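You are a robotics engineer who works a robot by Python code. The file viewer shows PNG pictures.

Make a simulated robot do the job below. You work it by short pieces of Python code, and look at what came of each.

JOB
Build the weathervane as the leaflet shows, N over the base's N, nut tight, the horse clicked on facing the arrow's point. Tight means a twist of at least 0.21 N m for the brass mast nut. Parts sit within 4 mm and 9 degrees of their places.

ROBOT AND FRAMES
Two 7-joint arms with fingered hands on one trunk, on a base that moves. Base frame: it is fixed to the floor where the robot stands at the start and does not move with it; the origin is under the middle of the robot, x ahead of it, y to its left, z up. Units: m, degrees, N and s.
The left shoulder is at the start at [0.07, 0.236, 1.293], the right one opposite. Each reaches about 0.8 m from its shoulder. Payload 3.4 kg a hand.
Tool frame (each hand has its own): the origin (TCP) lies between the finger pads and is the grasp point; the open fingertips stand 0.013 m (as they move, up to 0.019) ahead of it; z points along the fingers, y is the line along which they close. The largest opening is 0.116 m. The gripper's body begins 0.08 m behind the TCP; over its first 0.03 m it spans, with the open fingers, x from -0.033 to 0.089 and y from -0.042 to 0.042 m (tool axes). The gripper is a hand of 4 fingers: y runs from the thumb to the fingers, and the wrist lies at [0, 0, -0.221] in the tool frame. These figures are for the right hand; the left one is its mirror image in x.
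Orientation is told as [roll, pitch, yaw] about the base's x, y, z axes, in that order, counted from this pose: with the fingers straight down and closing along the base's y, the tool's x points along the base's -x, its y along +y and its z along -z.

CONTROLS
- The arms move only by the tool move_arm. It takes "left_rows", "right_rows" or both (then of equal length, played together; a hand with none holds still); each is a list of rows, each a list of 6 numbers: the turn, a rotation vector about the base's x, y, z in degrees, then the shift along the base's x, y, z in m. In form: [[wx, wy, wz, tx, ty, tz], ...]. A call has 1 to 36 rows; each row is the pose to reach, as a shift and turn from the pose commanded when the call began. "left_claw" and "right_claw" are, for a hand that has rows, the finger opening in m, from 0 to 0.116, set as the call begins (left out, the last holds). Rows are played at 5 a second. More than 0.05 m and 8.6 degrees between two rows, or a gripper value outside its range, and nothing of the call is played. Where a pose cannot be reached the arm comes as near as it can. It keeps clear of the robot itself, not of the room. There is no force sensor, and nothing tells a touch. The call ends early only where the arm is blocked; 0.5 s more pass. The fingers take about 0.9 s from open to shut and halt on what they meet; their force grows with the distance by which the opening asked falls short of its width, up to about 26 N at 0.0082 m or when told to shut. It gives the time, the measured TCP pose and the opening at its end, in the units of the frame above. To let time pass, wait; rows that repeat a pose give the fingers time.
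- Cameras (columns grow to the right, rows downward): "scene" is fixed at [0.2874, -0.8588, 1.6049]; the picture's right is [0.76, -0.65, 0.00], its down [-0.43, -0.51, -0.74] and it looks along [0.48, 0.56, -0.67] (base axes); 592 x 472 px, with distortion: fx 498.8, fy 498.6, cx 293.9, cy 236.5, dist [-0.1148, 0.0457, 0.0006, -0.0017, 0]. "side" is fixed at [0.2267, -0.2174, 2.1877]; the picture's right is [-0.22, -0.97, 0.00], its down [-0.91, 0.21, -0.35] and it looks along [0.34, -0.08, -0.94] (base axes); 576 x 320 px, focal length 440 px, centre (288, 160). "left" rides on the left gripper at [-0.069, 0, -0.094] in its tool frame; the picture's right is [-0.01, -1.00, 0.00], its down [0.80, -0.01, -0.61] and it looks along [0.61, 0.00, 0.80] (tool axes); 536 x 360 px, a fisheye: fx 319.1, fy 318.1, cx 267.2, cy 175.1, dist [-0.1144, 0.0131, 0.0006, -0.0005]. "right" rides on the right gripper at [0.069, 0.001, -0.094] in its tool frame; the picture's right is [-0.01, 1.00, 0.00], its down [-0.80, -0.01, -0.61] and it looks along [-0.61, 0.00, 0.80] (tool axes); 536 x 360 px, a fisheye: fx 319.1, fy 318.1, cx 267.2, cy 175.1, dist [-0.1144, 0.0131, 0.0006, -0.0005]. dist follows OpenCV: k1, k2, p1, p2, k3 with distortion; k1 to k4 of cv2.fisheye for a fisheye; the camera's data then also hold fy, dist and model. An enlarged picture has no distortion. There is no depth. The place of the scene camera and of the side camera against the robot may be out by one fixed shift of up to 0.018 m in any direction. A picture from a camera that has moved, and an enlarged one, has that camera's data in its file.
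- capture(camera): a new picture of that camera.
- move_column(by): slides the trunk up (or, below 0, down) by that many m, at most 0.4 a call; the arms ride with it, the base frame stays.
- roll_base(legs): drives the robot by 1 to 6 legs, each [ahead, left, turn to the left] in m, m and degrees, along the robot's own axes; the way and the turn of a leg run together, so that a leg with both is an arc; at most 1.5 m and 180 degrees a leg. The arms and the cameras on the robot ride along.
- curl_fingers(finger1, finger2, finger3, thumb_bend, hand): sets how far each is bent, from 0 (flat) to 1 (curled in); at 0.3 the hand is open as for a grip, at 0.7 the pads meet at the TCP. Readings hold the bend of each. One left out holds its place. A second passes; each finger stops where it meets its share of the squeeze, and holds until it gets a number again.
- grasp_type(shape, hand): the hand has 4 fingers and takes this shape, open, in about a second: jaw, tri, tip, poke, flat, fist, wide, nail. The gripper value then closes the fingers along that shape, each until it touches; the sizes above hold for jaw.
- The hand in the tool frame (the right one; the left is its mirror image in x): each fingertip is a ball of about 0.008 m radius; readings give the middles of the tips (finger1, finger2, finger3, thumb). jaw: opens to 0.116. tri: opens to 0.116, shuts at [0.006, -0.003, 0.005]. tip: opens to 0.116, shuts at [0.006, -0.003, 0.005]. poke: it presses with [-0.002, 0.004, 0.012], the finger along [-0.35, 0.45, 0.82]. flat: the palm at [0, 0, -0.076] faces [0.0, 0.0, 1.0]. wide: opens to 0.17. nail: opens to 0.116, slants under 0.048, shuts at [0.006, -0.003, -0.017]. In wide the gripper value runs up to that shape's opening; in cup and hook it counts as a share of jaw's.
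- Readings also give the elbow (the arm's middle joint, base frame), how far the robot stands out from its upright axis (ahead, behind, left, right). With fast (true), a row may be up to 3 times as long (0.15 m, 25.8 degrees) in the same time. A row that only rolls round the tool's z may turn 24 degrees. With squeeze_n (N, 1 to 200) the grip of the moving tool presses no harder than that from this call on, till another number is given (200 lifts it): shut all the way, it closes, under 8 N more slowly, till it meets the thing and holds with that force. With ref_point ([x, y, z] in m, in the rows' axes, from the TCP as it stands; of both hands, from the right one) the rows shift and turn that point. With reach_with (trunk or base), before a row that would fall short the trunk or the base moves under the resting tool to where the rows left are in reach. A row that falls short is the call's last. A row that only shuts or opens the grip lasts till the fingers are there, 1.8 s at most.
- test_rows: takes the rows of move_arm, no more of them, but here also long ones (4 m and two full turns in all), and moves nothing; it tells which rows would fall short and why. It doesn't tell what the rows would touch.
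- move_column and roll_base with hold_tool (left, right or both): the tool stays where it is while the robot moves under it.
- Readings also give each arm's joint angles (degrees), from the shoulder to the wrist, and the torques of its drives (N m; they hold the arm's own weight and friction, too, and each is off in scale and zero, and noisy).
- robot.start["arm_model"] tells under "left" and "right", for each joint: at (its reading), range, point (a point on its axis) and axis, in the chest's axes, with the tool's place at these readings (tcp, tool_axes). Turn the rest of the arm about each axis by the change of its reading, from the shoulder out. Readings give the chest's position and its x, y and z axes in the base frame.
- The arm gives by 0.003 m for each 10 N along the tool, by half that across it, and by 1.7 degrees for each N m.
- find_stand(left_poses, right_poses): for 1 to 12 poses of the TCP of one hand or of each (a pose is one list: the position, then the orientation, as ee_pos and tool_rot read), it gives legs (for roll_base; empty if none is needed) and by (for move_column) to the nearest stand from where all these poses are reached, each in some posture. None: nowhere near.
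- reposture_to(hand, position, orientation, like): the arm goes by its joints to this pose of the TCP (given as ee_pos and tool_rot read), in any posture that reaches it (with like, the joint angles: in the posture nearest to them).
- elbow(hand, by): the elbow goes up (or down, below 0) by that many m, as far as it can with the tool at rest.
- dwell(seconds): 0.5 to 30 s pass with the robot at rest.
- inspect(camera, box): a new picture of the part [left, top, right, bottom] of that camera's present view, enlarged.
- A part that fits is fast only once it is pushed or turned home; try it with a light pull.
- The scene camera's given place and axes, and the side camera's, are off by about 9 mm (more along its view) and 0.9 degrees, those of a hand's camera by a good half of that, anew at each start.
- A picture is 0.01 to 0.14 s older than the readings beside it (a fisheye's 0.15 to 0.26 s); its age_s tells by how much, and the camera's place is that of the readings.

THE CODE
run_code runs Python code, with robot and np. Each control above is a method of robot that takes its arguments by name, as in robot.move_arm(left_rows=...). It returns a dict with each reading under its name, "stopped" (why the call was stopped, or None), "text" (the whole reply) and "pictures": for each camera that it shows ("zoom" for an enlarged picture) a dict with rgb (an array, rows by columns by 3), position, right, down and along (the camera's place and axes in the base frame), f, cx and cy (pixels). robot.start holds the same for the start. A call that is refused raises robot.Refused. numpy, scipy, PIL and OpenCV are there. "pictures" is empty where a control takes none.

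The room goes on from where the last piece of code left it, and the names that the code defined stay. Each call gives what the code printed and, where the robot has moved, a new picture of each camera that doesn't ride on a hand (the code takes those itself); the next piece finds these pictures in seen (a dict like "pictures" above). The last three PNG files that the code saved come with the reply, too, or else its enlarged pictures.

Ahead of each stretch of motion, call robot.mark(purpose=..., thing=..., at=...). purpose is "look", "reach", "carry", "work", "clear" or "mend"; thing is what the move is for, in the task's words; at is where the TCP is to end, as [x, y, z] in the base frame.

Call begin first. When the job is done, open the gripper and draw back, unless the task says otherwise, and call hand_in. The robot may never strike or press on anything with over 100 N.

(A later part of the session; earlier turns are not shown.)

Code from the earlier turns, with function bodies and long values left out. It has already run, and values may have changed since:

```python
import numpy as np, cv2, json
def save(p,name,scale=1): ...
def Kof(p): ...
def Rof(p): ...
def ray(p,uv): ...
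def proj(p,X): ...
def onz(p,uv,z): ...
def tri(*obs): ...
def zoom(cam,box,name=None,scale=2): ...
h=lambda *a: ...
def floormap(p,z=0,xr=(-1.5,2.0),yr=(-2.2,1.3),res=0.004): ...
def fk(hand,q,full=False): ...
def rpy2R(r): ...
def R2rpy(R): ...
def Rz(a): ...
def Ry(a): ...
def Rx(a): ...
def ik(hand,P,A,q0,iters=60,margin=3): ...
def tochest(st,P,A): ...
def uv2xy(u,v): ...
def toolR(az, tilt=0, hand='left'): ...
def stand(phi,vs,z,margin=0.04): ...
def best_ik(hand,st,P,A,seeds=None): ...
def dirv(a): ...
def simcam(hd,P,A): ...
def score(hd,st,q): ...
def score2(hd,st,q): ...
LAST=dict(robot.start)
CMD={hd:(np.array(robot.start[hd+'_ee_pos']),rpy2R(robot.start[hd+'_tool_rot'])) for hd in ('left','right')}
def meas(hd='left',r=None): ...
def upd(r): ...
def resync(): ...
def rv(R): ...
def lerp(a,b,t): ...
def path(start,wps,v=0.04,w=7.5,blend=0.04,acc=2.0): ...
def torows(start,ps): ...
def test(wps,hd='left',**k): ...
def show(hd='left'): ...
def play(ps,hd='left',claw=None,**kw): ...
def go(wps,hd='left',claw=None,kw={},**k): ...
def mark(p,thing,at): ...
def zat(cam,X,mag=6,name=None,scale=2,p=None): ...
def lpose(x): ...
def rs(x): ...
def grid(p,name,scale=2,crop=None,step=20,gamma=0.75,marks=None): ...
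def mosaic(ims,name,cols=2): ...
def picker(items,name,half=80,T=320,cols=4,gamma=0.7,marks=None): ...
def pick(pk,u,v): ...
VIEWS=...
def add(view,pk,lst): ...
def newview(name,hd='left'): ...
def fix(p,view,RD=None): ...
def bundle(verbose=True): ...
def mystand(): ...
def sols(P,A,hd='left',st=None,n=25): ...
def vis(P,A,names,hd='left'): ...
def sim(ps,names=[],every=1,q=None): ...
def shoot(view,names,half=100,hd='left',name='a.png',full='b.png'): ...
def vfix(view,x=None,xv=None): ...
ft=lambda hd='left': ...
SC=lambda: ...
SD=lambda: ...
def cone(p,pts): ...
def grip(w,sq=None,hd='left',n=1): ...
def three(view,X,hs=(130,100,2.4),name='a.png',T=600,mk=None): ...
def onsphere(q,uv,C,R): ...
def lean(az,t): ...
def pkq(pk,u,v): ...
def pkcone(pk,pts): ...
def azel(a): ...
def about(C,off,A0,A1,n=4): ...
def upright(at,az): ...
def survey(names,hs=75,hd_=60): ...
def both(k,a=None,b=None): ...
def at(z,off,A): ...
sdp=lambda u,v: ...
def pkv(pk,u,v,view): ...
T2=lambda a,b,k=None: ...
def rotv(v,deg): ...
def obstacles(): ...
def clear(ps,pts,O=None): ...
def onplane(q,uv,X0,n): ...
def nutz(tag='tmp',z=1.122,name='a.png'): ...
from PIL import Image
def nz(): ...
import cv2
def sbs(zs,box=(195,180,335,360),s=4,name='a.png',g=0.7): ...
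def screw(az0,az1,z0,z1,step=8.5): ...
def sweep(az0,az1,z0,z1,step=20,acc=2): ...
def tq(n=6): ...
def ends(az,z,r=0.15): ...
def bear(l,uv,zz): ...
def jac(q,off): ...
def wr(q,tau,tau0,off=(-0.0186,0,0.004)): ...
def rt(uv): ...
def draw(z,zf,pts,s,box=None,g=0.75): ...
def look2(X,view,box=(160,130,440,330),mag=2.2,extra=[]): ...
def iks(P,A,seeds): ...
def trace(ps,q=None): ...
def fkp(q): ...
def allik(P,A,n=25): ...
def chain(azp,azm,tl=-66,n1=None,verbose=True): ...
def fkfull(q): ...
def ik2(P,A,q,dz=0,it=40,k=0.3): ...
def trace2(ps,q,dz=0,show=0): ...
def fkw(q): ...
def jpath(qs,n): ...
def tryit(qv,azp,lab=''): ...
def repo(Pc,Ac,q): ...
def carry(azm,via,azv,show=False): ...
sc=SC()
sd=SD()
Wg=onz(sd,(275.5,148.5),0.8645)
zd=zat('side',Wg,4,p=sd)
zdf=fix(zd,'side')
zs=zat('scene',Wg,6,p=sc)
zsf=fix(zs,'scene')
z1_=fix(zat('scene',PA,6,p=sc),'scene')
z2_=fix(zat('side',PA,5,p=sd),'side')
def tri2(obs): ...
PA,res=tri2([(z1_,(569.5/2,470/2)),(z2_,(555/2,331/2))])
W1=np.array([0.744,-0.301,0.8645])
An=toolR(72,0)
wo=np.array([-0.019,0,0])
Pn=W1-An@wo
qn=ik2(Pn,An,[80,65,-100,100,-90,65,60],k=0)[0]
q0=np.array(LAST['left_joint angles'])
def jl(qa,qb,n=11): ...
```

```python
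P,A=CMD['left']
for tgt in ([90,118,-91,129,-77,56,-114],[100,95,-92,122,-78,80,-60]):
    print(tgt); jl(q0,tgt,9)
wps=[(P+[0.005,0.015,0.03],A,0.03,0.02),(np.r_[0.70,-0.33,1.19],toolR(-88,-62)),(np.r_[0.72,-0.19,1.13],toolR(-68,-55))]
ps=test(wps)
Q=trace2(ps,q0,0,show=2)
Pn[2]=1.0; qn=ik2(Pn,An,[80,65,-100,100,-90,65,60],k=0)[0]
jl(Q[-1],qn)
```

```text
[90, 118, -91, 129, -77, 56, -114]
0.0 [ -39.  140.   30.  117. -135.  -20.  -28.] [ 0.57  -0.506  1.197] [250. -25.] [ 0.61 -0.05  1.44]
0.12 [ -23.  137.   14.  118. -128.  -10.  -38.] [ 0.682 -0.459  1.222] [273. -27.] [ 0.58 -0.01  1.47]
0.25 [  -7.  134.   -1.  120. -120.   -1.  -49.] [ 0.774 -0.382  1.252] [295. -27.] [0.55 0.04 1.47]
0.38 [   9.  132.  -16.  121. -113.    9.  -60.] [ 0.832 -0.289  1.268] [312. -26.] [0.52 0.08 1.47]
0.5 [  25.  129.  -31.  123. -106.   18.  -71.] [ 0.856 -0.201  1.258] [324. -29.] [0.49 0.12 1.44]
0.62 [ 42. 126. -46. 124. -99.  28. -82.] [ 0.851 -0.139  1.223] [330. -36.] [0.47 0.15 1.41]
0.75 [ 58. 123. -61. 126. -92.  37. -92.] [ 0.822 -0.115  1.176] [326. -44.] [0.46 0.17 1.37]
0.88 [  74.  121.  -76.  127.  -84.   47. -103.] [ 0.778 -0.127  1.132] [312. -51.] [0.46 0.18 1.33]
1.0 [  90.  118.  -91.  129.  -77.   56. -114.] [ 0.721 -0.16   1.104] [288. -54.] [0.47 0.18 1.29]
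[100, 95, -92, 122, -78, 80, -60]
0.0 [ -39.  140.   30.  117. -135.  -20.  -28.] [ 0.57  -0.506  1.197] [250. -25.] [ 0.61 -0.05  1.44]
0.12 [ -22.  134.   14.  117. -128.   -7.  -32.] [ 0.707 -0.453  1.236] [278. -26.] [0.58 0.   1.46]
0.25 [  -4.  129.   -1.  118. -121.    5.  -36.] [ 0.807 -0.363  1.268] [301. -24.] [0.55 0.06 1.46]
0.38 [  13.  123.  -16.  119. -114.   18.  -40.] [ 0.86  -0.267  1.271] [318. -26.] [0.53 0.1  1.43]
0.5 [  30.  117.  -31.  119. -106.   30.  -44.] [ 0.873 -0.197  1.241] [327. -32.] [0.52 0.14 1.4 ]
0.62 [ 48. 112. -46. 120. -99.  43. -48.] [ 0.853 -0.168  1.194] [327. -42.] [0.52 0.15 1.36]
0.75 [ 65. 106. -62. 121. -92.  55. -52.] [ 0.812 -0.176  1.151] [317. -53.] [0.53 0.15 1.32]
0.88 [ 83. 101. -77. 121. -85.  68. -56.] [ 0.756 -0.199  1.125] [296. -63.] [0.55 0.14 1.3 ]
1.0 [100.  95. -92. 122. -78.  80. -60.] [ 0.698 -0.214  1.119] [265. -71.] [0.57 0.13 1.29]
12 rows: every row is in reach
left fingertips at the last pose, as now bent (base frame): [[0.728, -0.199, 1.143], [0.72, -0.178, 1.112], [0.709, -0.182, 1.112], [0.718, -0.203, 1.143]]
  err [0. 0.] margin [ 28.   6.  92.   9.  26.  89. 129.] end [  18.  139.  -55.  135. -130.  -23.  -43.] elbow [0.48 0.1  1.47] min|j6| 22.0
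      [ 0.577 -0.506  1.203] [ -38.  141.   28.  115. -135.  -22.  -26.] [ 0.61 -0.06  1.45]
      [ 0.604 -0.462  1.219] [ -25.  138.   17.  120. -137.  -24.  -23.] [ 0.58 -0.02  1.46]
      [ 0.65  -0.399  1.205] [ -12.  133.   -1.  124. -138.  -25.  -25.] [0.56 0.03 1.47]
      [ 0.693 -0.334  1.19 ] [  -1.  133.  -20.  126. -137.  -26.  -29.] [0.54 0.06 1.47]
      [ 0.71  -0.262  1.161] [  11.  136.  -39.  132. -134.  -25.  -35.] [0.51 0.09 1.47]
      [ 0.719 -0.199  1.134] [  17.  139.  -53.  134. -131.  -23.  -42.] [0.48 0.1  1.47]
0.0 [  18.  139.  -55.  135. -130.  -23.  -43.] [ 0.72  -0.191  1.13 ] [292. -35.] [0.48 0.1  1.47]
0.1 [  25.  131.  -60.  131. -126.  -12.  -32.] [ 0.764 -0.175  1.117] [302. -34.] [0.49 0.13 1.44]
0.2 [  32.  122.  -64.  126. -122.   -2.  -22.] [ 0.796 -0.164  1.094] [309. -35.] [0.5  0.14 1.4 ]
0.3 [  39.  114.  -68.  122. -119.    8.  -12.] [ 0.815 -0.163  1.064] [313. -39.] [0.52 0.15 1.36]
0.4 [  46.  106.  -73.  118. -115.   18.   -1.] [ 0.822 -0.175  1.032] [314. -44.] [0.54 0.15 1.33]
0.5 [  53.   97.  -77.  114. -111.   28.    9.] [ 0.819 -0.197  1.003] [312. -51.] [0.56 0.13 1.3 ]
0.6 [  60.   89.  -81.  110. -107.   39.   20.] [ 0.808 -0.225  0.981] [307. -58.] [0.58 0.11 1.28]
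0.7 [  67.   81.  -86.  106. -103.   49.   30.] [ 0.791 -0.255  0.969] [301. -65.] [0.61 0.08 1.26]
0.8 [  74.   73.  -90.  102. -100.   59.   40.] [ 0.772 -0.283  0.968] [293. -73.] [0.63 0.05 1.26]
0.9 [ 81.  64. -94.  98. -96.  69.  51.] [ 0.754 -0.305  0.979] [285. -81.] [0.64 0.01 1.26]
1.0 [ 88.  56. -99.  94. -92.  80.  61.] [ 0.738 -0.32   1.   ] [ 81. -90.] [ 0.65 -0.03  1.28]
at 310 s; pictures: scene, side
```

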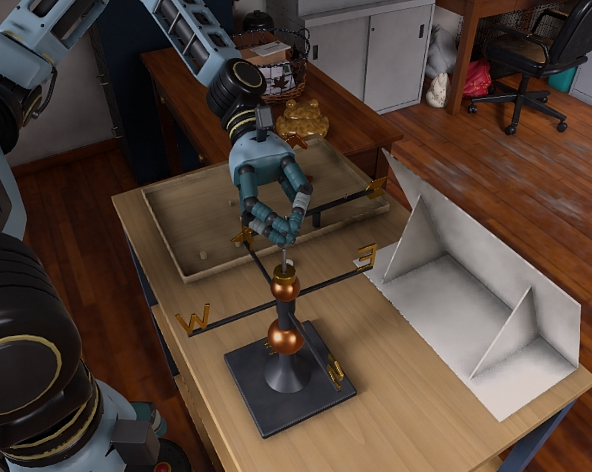

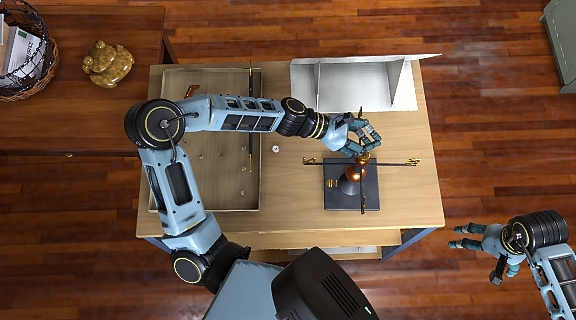

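```python
wps=[(P+[0.005,0.015,0.03],A,0.03,0.02),(np.r_[0.68,-0.34,1.20],toolR(-92,-62)),(np.r_[0.69,-0.27,1.19],toolR(-85,-58))]
ps=test(wps)
Q=trace2(ps,q0,0)
Pn=W1-An@wo; Pn[2]=1.03; qn=ik2(Pn,An,[88,60,-100,100,-90,80,60],k=0)[0]
jl(Q[-1],qn)
mark('mend','white washer',Pn)
play(ps,claw=0.034,squeeze_n=200)
jl(LAST['left_joint angles'],qn)
```

```text
10 rows: every row is in reach
left fingertips at the last pose, as now bent (base frame): [[0.694, -0.281, 1.203], [0.692, -0.26, 1.172], [0.68, -0.261, 1.172], [0.683, -0.282, 1.203]]
  err [0. 0.] margin [ 28.   5. 111.  13.  25.  82. 144.] end [  11.  142.  -36.  131. -139.  -33.  -28.] elbow [0.49 0.07 1.49] min|j6| 22.0
0.0 [  11.  142.  -36.  131. -139.  -33.  -28.] [ 0.69  -0.271  1.19 ] [275. -32.] [0.49 0.07 1.49]
0.1 [  19.  133.  -42.  127. -134.  -21.  -19.] [ 0.761 -0.248  1.201] [291. -26.] [0.49 0.11 1.46]
0.2 [  27.  125.  -48.  124. -129.   -9.  -10.] [ 0.815 -0.219  1.193] [303. -24.] [0.5  0.13 1.42]
0.3 [  35.  116.  -54.  120. -124.    2.   -1.] [ 0.851 -0.199  1.165] [312. -26.] [0.52 0.15 1.38]
0.4 [  43.  108.  -61.  117. -120.   14.    8.] [ 0.869 -0.194  1.126] [316. -31.] [0.53 0.15 1.34]
0.5 [  51.   99.  -67.  113. -115.   25.   17.] [ 0.869 -0.208  1.083] [317. -39.] [0.56 0.14 1.31]
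0.6 [  59.   91.  -73.  109. -110.   37.   26.] [ 0.853 -0.234  1.046] [314. -48.] [0.58 0.11 1.28]
0.7 [  67.   82.  -79.  106. -105.   48.   34.] [ 0.827 -0.265  1.021] [307. -58.] [0.6  0.08 1.27]
0.8 [  75.   74.  -86.  102. -100.   60.   43.] [ 0.795 -0.293  1.009] [299. -68.] [0.63 0.05 1.26]
0.9 [ 83.  65. -92.  98. -95.  71.  52.] [ 0.764 -0.313  1.012] [289. -79.] [0.64 0.01 1.27]
1.0 [ 91.  57. -98.  95. -90.  83.  61.] [ 0.738 -0.32   1.03 ] [ 81. -90.] [ 0.65 -0.03  1.29]
t 313.1 pos [ 0.6871 -0.2678  1.1892] rot [-0.4, -57.9, -84.8] err mm [-2.9  2.2 -0.8] deg [ 0.08  0.22 -0.14] w 0.0335 
 q [13.7, 140.5, -37.0, 131.9, -144.0, -31.6, -24.4] tau [3.0, 7.49, 3.45, -2.35, 0.36, -0.18, 0.1] chest [0.1761, -0.2071, 1.2876] stopped None
0.0 [  14.  140.  -37.  132. -144.  -32.  -24.] [ 0.685 -0.268  1.19 ] [275. -32.] [0.49 0.08 1.49]
0.1 [  21.  132.  -43.  128. -139.  -20.  -16.] [ 0.756 -0.248  1.201] [290. -26.] [0.49 0.11 1.45]
0.2 [  29.  124.  -49.  124. -133.   -9.   -7.] [ 0.811 -0.224  1.194] [302. -23.] [0.5  0.14 1.41]
0.3 [  37.  115.  -55.  121. -128.    3.    1.] [ 0.848 -0.205  1.168] [311. -25.] [0.52 0.15 1.37]
0.4 [  45.  107.  -61.  117. -122.   14.   10.] [ 0.867 -0.202  1.129] [316. -30.] [0.54 0.15 1.34]
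0.5 [  53.   99.  -68.  113. -117.   26.   18.] [ 0.868 -0.215  1.087] [317. -38.] [0.56 0.13 1.31]
0.6 [  60.   90.  -74.  110. -112.   37.   27.] [ 0.854 -0.24   1.05 ] [314. -48.] [0.58 0.11 1.28]
0.7 [  68.   82.  -80.  106. -106.   49.   35.] [ 0.829 -0.269  1.024] [308. -58.] [0.61 0.08 1.27]
0.8 [  76.   73.  -86.  102. -101.   60.   44.] [ 0.797 -0.296  1.012] [301. -68.] [0.63 0.05 1.26]
0.9 [ 84.  65. -92.  98. -95.  72.  53.] [ 0.765 -0.313  1.014] [292. -79.] [0.64 0.01 1.27]
1.0 [ 91.  57. -98.  95. -90.  83.  61.] [ 0.738 -0.32   1.03 ] [ 81. -90.] [ 0.65 -0.03  1.29]
at 313 s; pictures: scene, side
```

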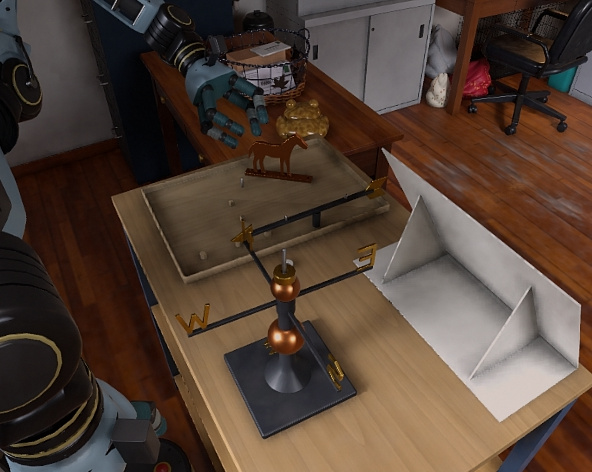

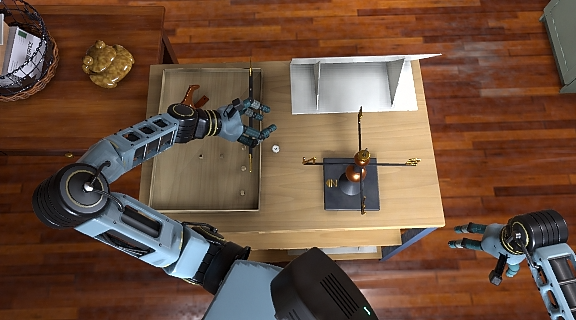

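```python
repo(Pn,An,qn)
upd(robot.grasp_type(shape='nail',hand='left'))
Ph=Pn.copy(); Ph[2]=0.90
ps=test([(Ph,An,0.03)])
mark('mend','white washer',Ph)
play(ps,claw=0.034)
P,A=CMD['left']; tips=[P+A@np.array(t) for t in LAST['left_fingertips']]
pk=three('w12',W1+[0,0,0.02],hs=(220,150,1.4),mk=[W1]+tips)
```

```text
None 315.9 [0.7342, -0.3159, 1.0292] [-0.1, -0.1, 72.0] [89.5, 58.1, -95.1, 97.0, -91.2, 84.5, 62.1] [0.1761, -0.2089, 1.2858]
7 rows: every row is in reach
left fingertips at the last pose, as now bent (base frame): [[0.68, -0.278, 0.895], [0.668, -0.314, 0.895], [0.791, -0.354, 0.895], [0.804, -0.318, 0.895]]
t 318.9 pos [ 0.7335 -0.3165  0.9006] rot [0.0, -0.2, 71.9] err mm [-4.6  2.6  0.6] deg [ 0.19 -0.06 -0.1 ] w 0.0322 
 q [76.5, 52.3, -100.8, 87.9, -98.2, 68.4, 61.1] tau [10.19, 2.11, 5.63, 0.5, -0.16, 0.04, 0.12] chest [0.1757, -0.2078, 1.2881] stopped None
Traceback (most recent call last):
  File "code155", line 8, in <module>
    pk=three('w12',W1+[0,0,0.02],hs=(220,150,1.4),mk=[W1]+tips)
  File "code30", line 7, in three
    zs=zat('scene',X,p=SC(),mag=min(6,6*230/hs[0]));zd=zat('side',X,p=SD());zl=zat('left',X,mag=hs[2],p=pf);it=[]
                                                                               ~~~^^^^^^^^^^^^^^^^^^^^^^^^^
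  File "code12", line 8, in zat
    return zoom(cam,[int(round(u-w)),int(round(v-hh)),int(round(u+w)),int(round(v+hh))],name,scale)
  File "code3", line 47, in zoom
    r=robot.inspect(camera=cam,box=box)
Refused: -23 is not a number from 0 to 360
at 319 s; pictures: scene, side, 756_zoom.png, 757_zoom.png
```

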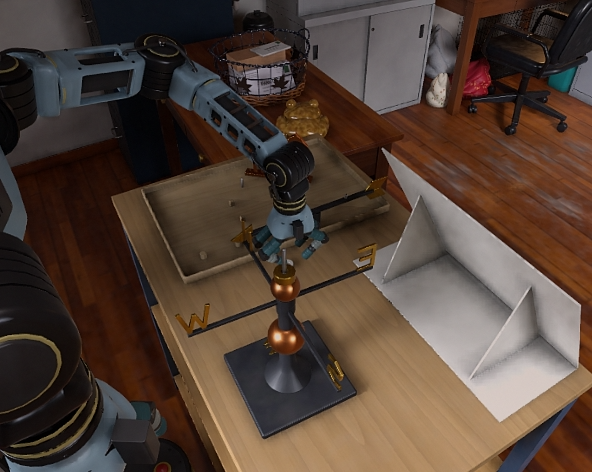

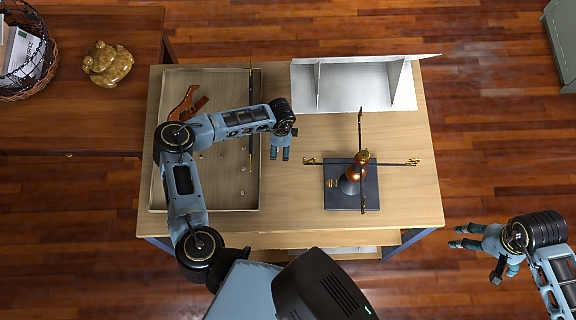

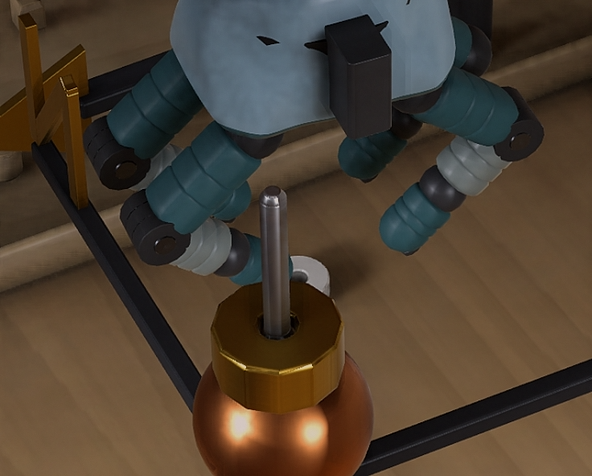

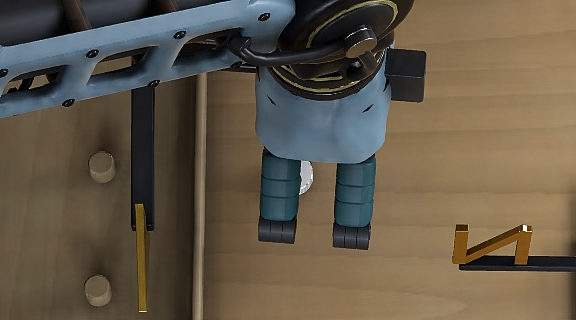

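```python
zsf,zlf=look2(W1+[0,0,0.01],'w12',mag=1.8,extra=[W1])
Image.fromarray(cv2.resize(VIEWS['w12']['pic']['rgb'],None,fx=2,fy=2,interpolation=cv2.INTER_CUBIC)).save('a.png')
```

```text
at 319 s; pictures: b.png, a.png
```

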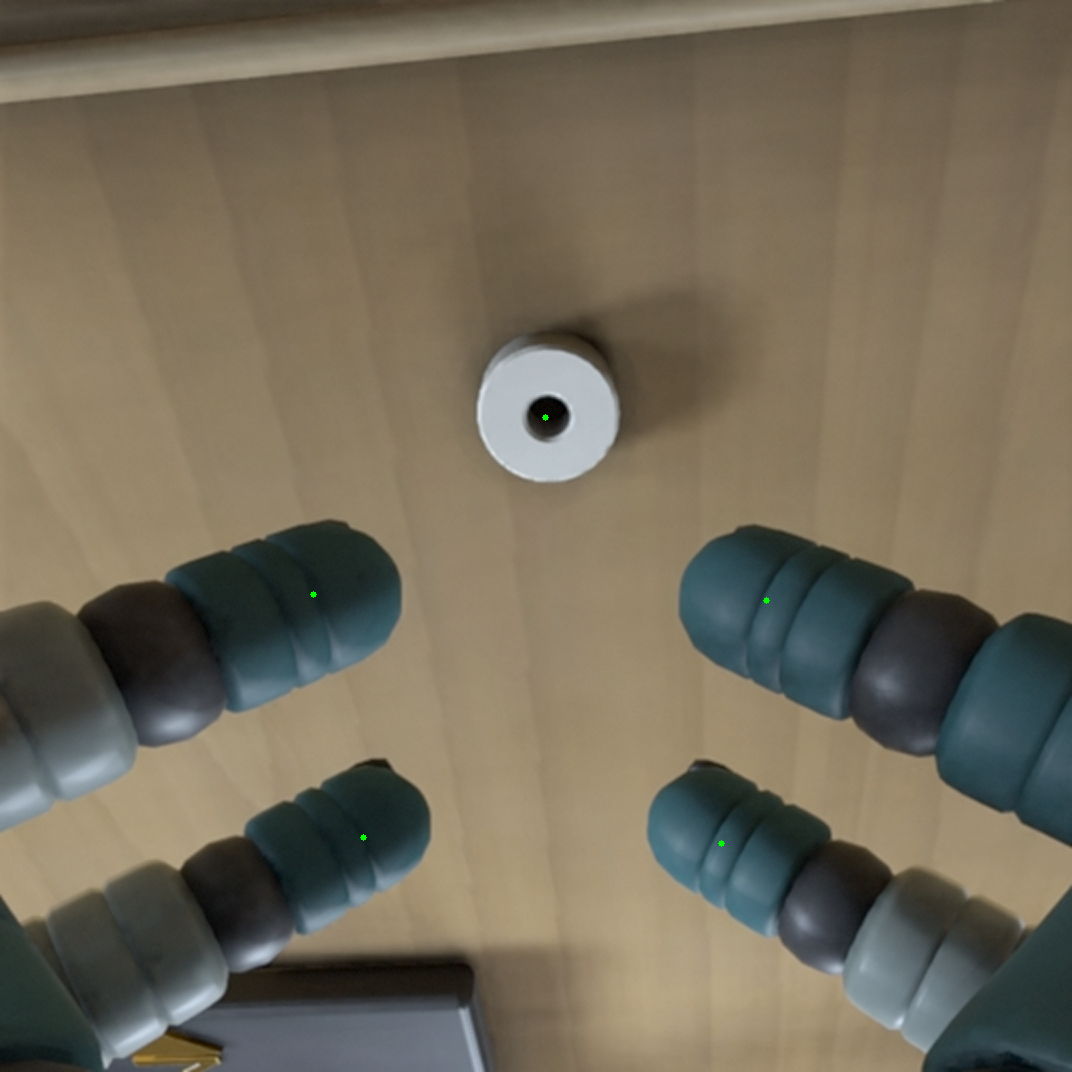

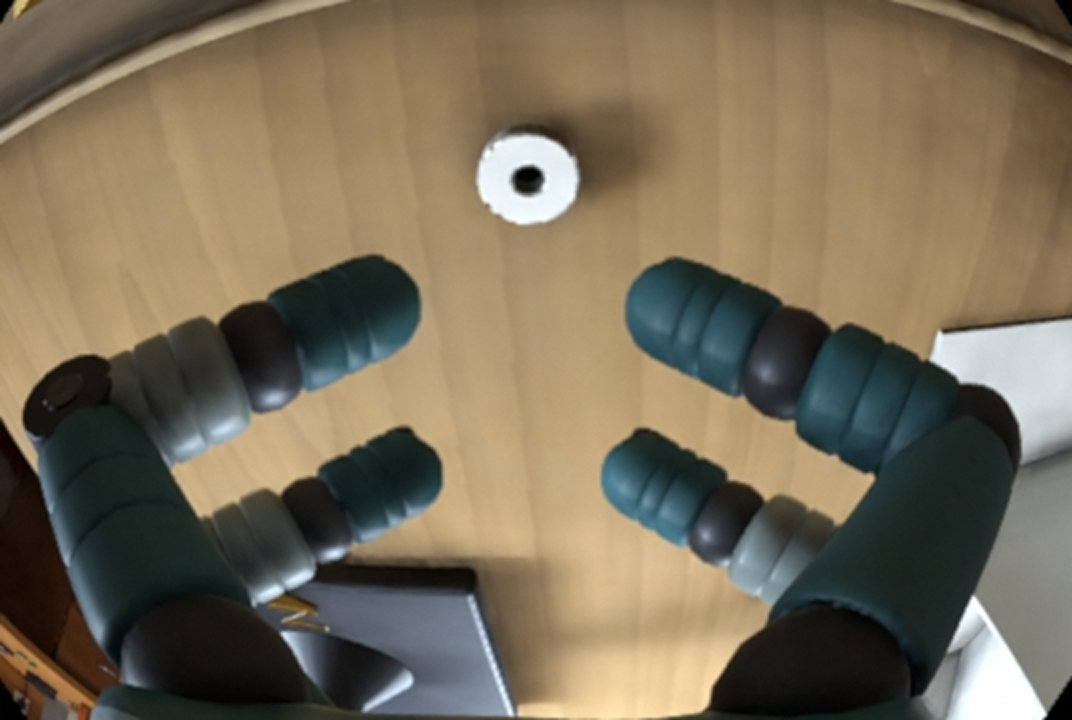

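```python
Wh=onz(zlf,(548.5/2,417/2),0.8645); print(Wh)
Pg=Wh-An@np.array([-0.0192,0,0]); Pg[2]=0.8505
t_h=LAST['left_joint torques']
ps=test([(Pg+[0,0,0.015],An,0.02,0.005),(Pg,An,0.006)])
mark('mend','white washer',Pg)
play(ps,claw=0.030)
print(LAST['left_fingertips'])
print(wr(LAST['left_joint angles'],LAST['left_joint torques'],t_h))
zsf,zlf=look2(W1,'w13',mag=2.2,box=(130,100,460,330))
```

```text
[ 0.7446 -0.3011  0.8645]
7 rows: every row is in reach
left fingertips at the last pose, as now bent (base frame): [[0.718, -0.291, 0.867], [0.707, -0.327, 0.867], [0.752, -0.342, 0.867], [0.765, -0.306, 0.867]]
t 320.7 pos [ 0.7359 -0.318   0.8511] rot [-0.1, -0.1, 71.9] err mm [-2.7  1.4  0.6] deg [ 0.06 -0.13 -0.1 ] w 0.0301 
 q [71.2, 48.3, -101.7, 81.0, -99.6, 62.8, 59.5] tau [8.92, 1.78, 4.24, 0.59, 0.04, -0.04, 0.07] chest [0.1752, -0.2076, 1.2882] stopped None
[[-0.0189, 0.0226, -0.0164], [0.0183, 0.023, -0.0169], [0.019, -0.0232, -0.0166], [-0.019, -0.0223, -0.0168]]
(array([0.2991, 0.5284, 3.7   ]), array([-0.0605,  0.0222, -0.0571]), np.float64(0.03196898646250495))
at 321 s; pictures: scene, side, a.png, b.png
```

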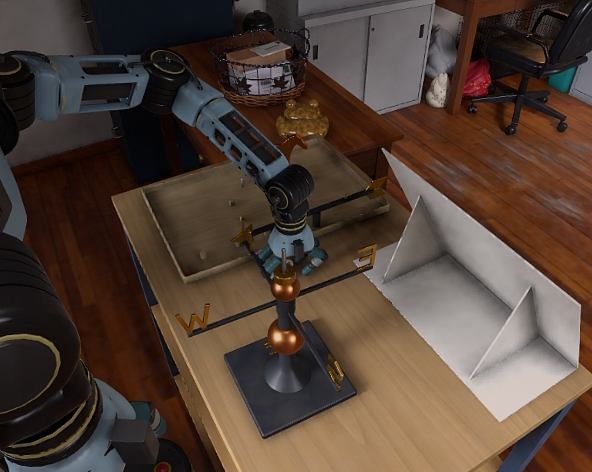

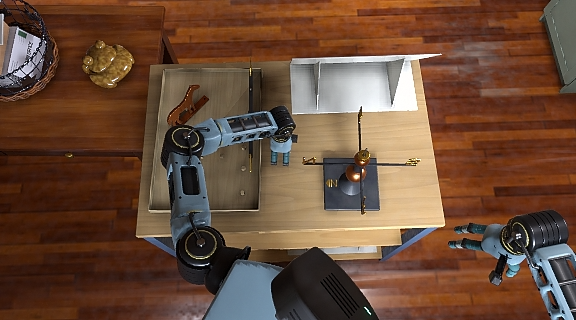

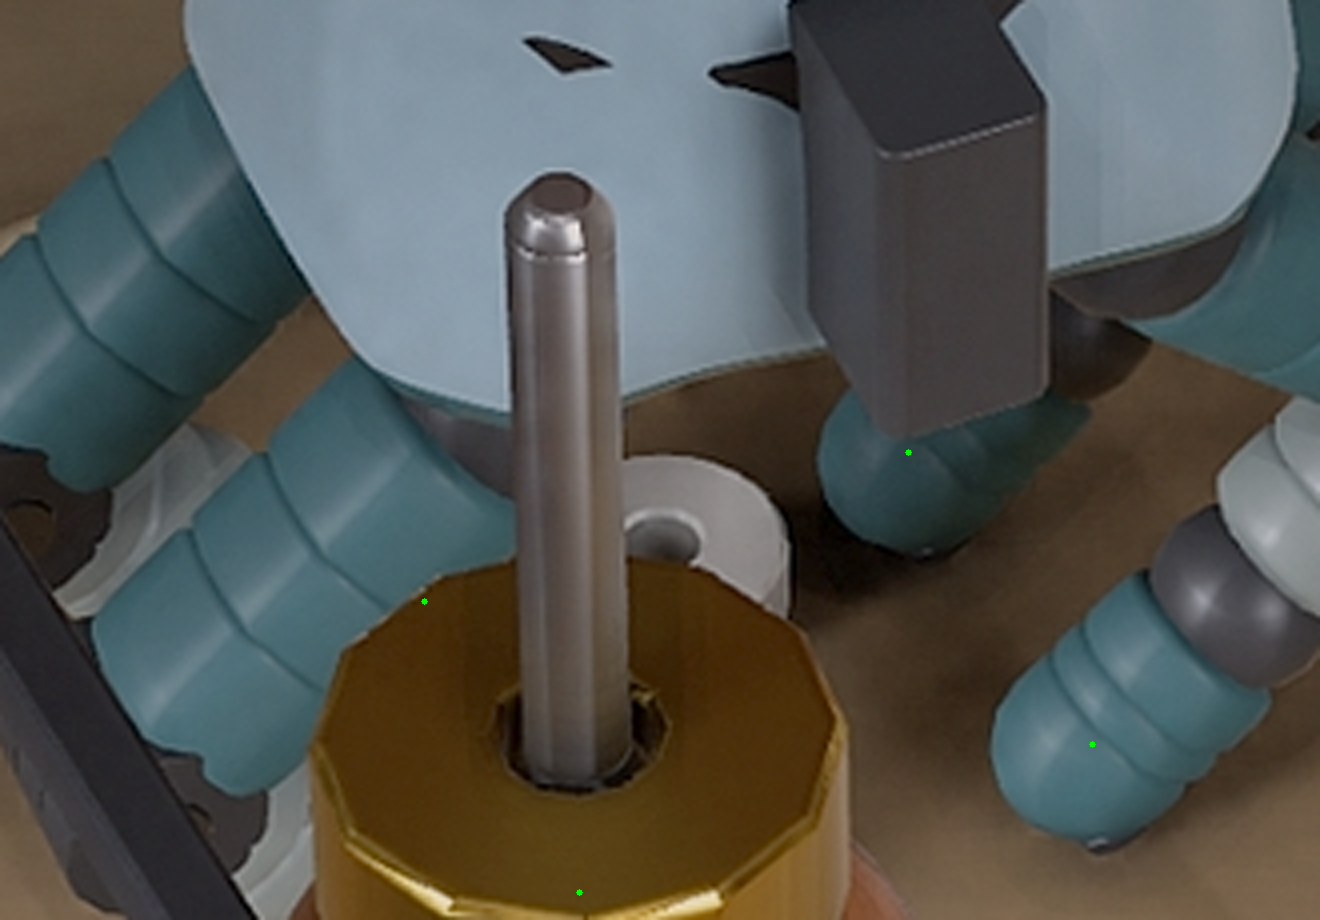

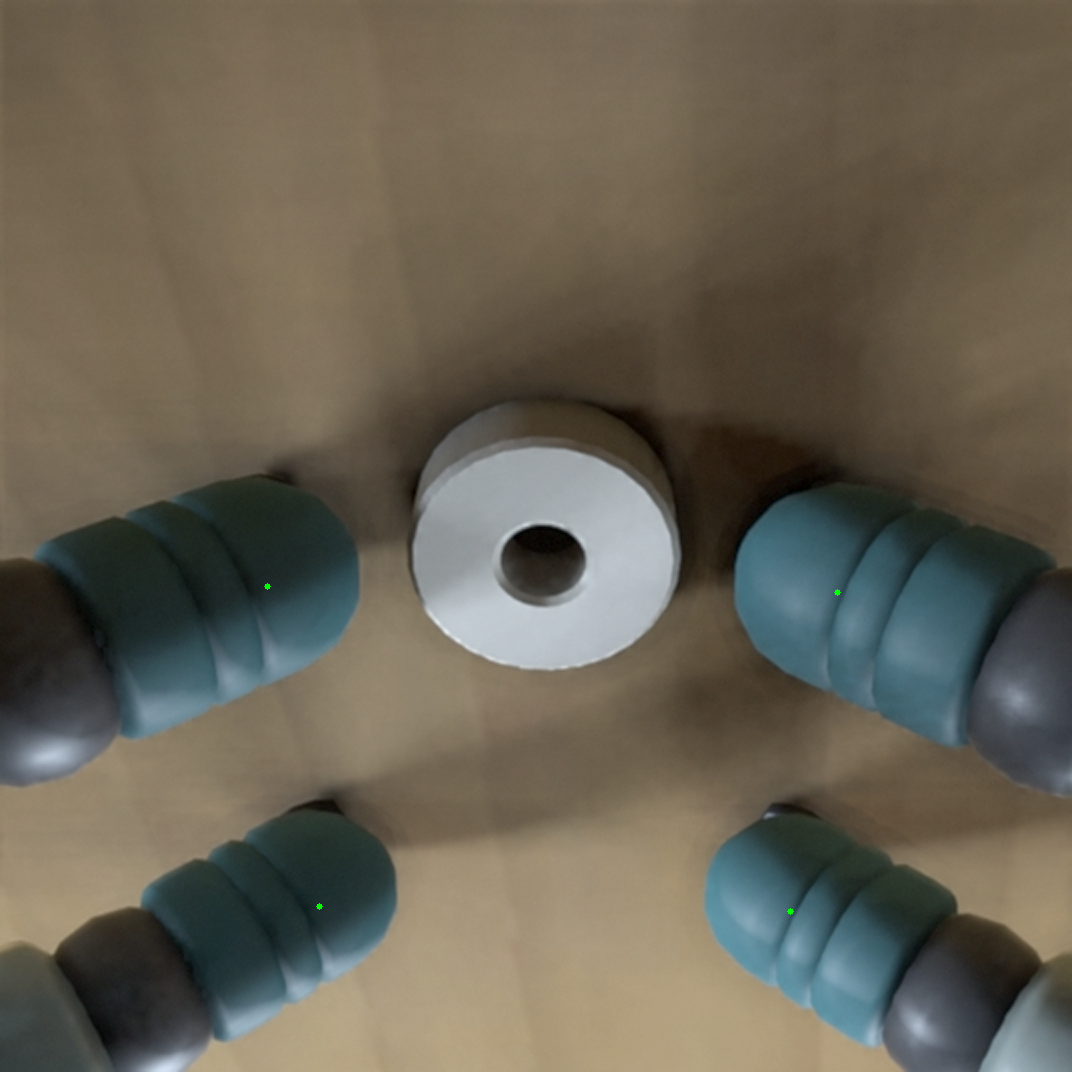

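```python
grip(0.0,1.6)
print(LAST['left_fingertips'])
zsf,zlf=look2(W1,'w14',mag=2.2,box=(130,100,460,330))
P,A=CMD['left']
Ap=toolR(-8,0); wo=np.array([-0.0192,0,0])
Pp=PA-Ap@wo; Pp[2]=0.8716
wps=[(P+[0,0,0.035],An,0.02,0.01),(np.r_[0.73,-0.31,0.94],toolR(58,0),0.035,0.03),(np.r_[Pp[:2]+[0.005,-0.005],0.94],toolR(0,0),0.04,0.03),(Pp+[0,0,0.02],Ap,0.03,0.01),(Pp,Ap,0.015)]
ps=test(wps,v=0.04,w=8.4,acc=1.5)
for p,a in ps: print(p.round(3),(p+a@np.array([-0.019,0,-0.006])).round(3),round(R2rpy(a)[2]))
```

```text
t 321.8 pos [ 0.735  -0.317   0.8513] rot [-0.1, -0.2, 71.9] err mm [-3.6  2.4  0.8] deg [ 0.16 -0.16 -0.1 ] w 0.0148 
 q [71.2, 48.2, -101.7, 80.9, -99.6, 62.8, 59.6] tau [9.34, 3.03, 4.34, 0.4, -0.11, 0.07, 0.11] chest [0.1754, -0.2078, 1.2881] stopped None
[[-0.0192, 0.0194, -0.0181], [0.0192, 0.0087, -0.0179], [0.0191, -0.0085, -0.0184], [-0.0185, -0.0179, -0.0179]] [0.68, 0.74, 0.74, 0.48]
[[-0.0192, 0.0194, -0.0181], [0.0192, 0.0087, -0.0179], [0.0191, -0.0085, -0.0184], [-0.0185, -0.0179, -0.0179]]
15 rows: every row is in reach
left fingertips at the last pose, as now bent (base frame): [[0.621, -0.147, 0.89], [0.582, -0.152, 0.89], [0.58, -0.17, 0.89], [0.616, -0.184, 0.89]]
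[ 0.739 -0.319  0.857] [ 0.744 -0.301  0.863] 72
[ 0.739 -0.319  0.874] [ 0.744 -0.301  0.88 ] 72
[ 0.736 -0.317  0.901] [ 0.743 -0.299  0.907] 68
[ 0.73  -0.31   0.928] [ 0.739 -0.293  0.934] 60
[ 0.717 -0.295  0.939] [ 0.729 -0.28   0.945] 52
[ 0.701 -0.277  0.94 ] [ 0.714 -0.263  0.946] 44
[ 0.684 -0.257  0.94 ] [ 0.699 -0.246  0.946] 36
[ 0.667 -0.238  0.94 ] [ 0.684 -0.229  0.946] 28
[ 0.65  -0.219  0.94 ] [ 0.668 -0.213  0.946] 20
[ 0.633 -0.2    0.94 ] [ 0.651 -0.196  0.946] 12
[ 0.617 -0.181  0.937] [ 0.636 -0.18   0.943] 4
[ 0.606 -0.169  0.918] [ 0.625 -0.17   0.924] -4
[ 0.603 -0.167  0.891] [ 0.622 -0.169  0.897] -8
[ 0.603 -0.166  0.876] [ 0.622 -0.169  0.882] -8
[ 0.603 -0.166  0.872] [ 0.622 -0.169  0.878] -8
at 322 s; pictures: scene, side, a.png, b.png
```

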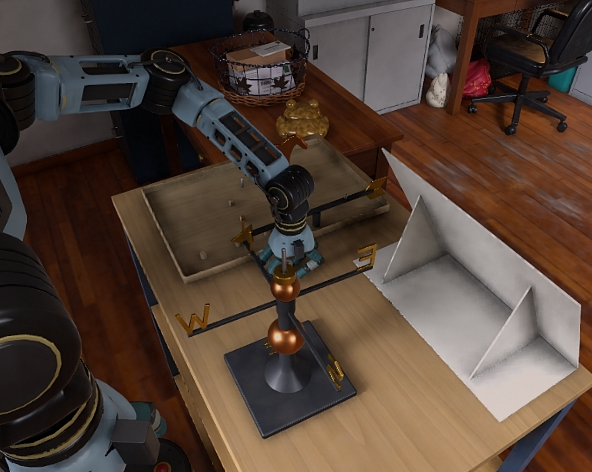

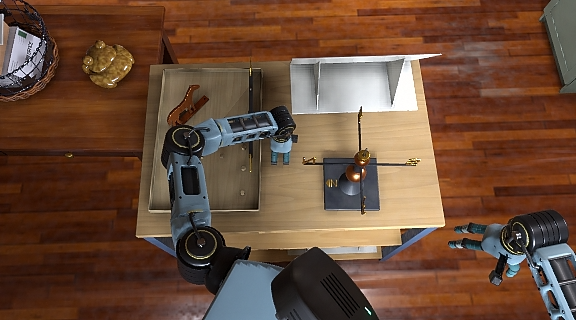

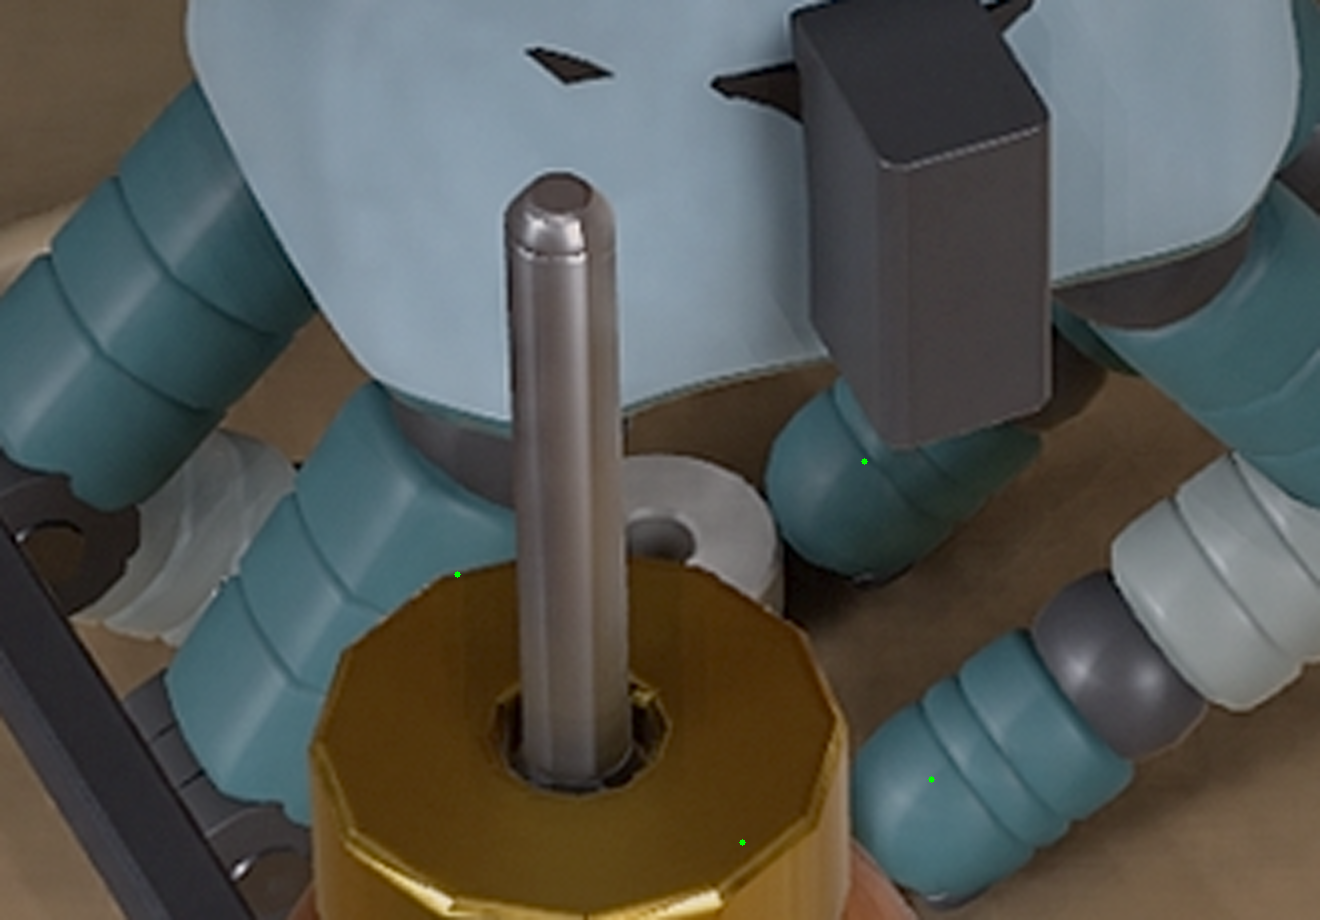

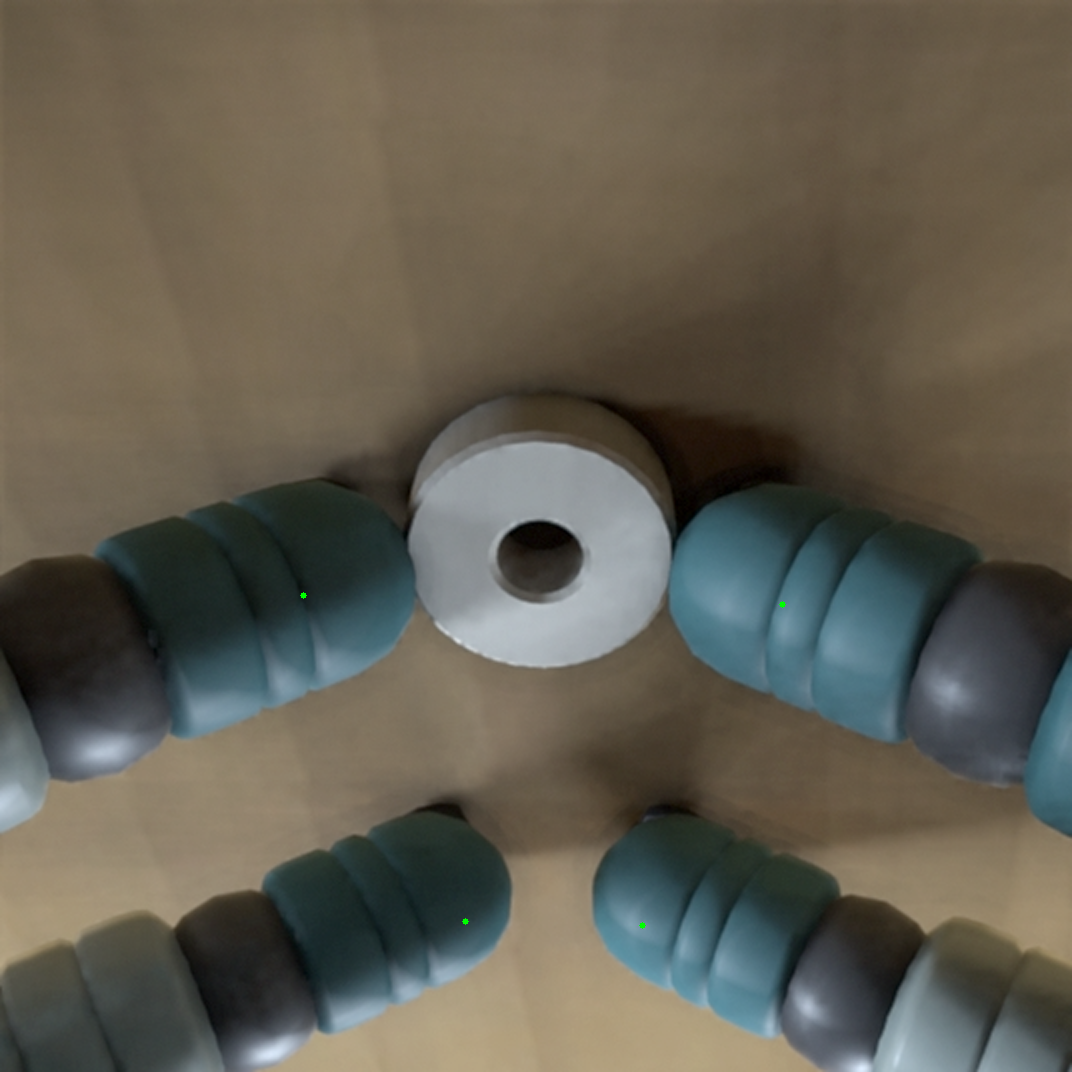

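```python
ps0=[(P+[0,0,-0.0018],A),(P+[0,0,-0.0018],A),(P+[0,0,0.001],A)]
mark('mend','white washer',Pp)
play(ps0+ps)
print(LAST['left_fingertips'])
zsf,zlf=look2(PA+[0,0,0.004],'w15',mag=2.2,extra=[PA])
```

```text
t 325.9 pos [ 0.5996 -0.1633  0.8724] rot [0.1, -0.1, -7.9] err mm [-3.2  3.2  0.8] deg [ 0.09 -0.11  0.1 ] w 0.0125 
 q [67.9, 83.4, -110.3, 128.4, -121.5, 60.2, -2.6] tau [4.09, 3.38, 3.67, 1.98, -0.2, -0.01, 0.15] chest [0.1753, -0.2071, 1.2905] stopped None
[[-0.019, 0.0186, -0.0178], [0.0192, 0.007, -0.0186], [0.019, -0.0069, -0.0173], [-0.0194, -0.0173, -0.0172]]
at 326 s; pictures: scene, side, a.png, b.png
```

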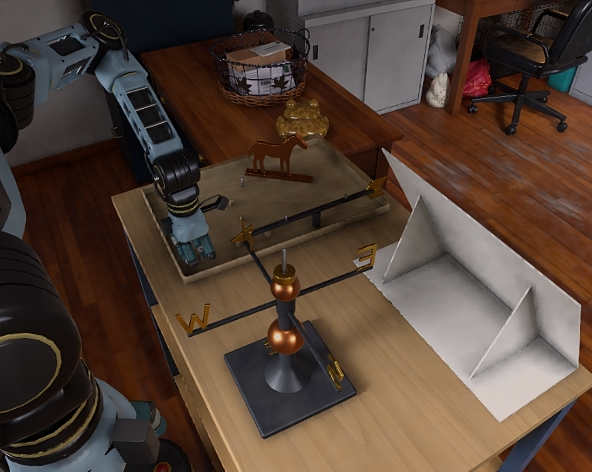

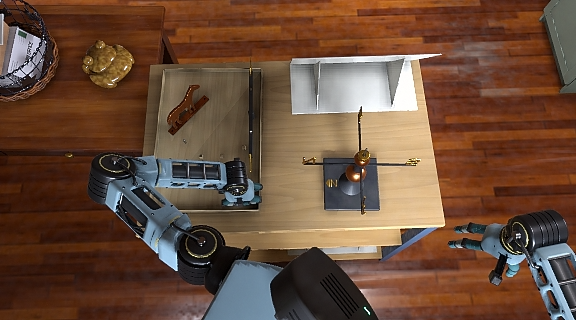

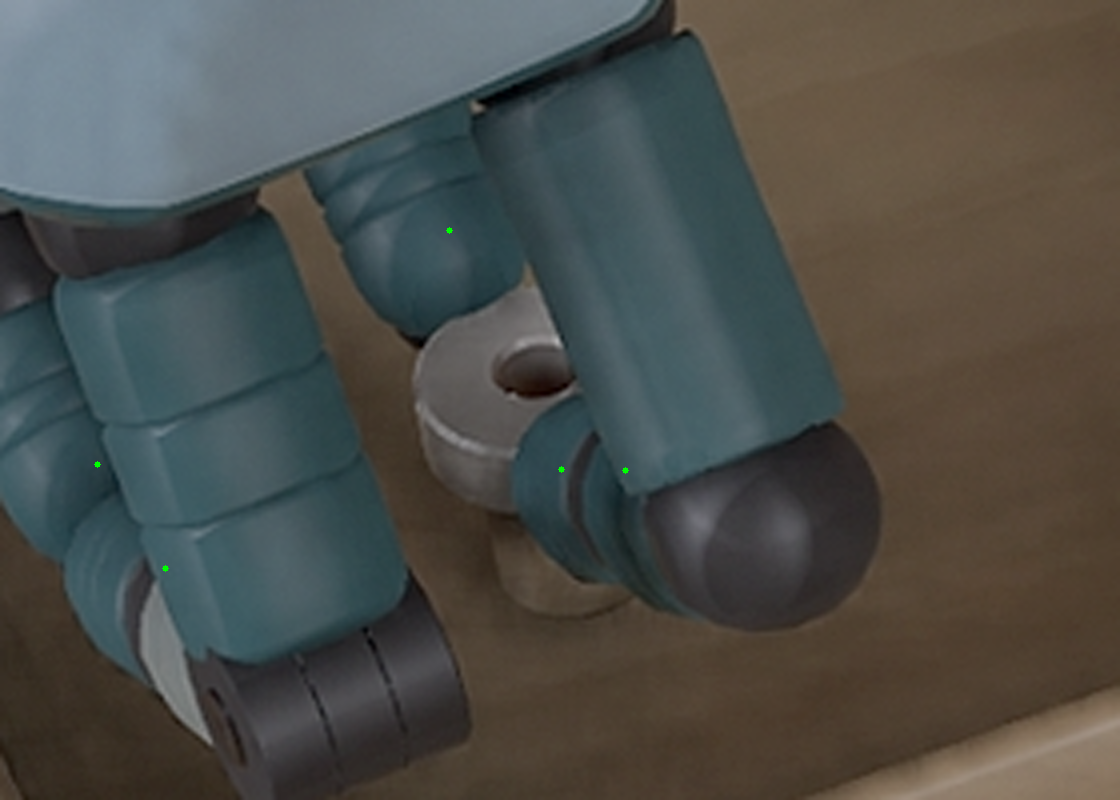

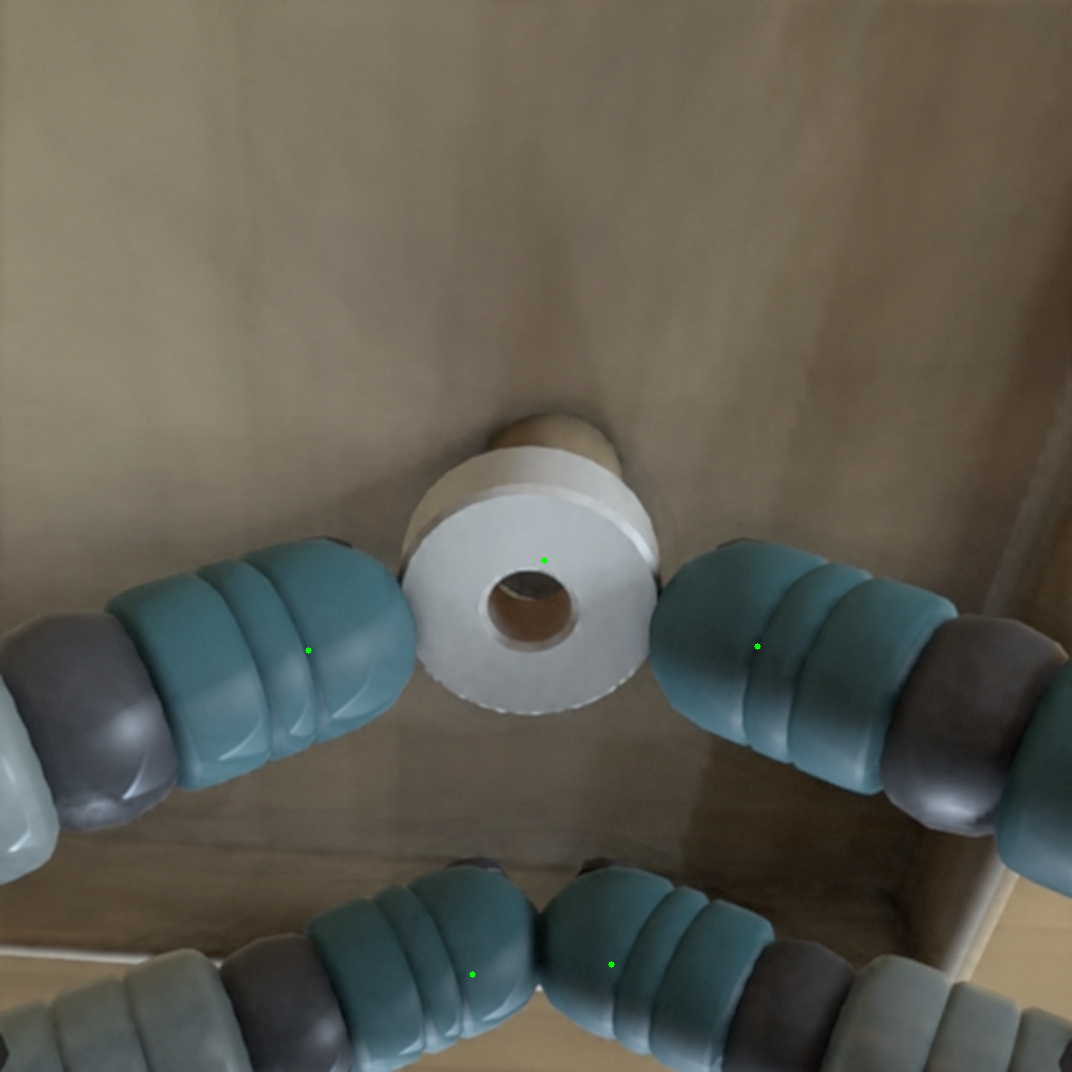

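```python
P,A=CMD['left']
P2=P+A@np.array([0,-0.0018,0])+[0,0,-0.0022]
mark('mend','white washer',P2)
play([(P2,A)])
grip(0.031,200)
zsf,zlf=look2(PA+[0,0,0.004],'w16',mag=2.2,extra=[PA,PA+[0,0,0.008]])
```

```text
t 326.7 pos [ 0.6002 -0.1646  0.8701] rot [0.1, -0.2, -7.9] err mm [-2.4  3.7  0.7] deg [ 0.07 -0.21  0.1 ] w 0.0125 
 q [67.8, 82.7, -110.3, 128.1, -121.7, 60.1, -2.1] tau [4.08, 3.61, 3.67, 1.94, -0.17, 0.0, 0.1] chest [0.1754, -0.2072, 1.2905] stopped None
t 327.9 pos [ 0.6003 -0.1644  0.8697] rot [0.1, -0.2, -7.9] err mm [-2.3  3.9  0.3] deg [ 0.07 -0.21  0.1 ] w 0.0314 
 q [67.7, 82.7, -110.3, 128.0, -121.7, 60.0, -2.1] tau [4.48, 3.95, 3.86, 2.27, -0.1, 0.07, 0.12] chest [0.1754, -0.2072, 1.2905] stopped None
[[-0.0187, 0.024, -0.0165], [0.0192, 0.0229, -0.018], [0.0187, -0.0232, -0.0178], [-0.0187, -0.0237, -0.0174]] [0.62, 0.63, 0.63, 0.48]
at 328 s; pictures: scene, side, a.png, b.png
```

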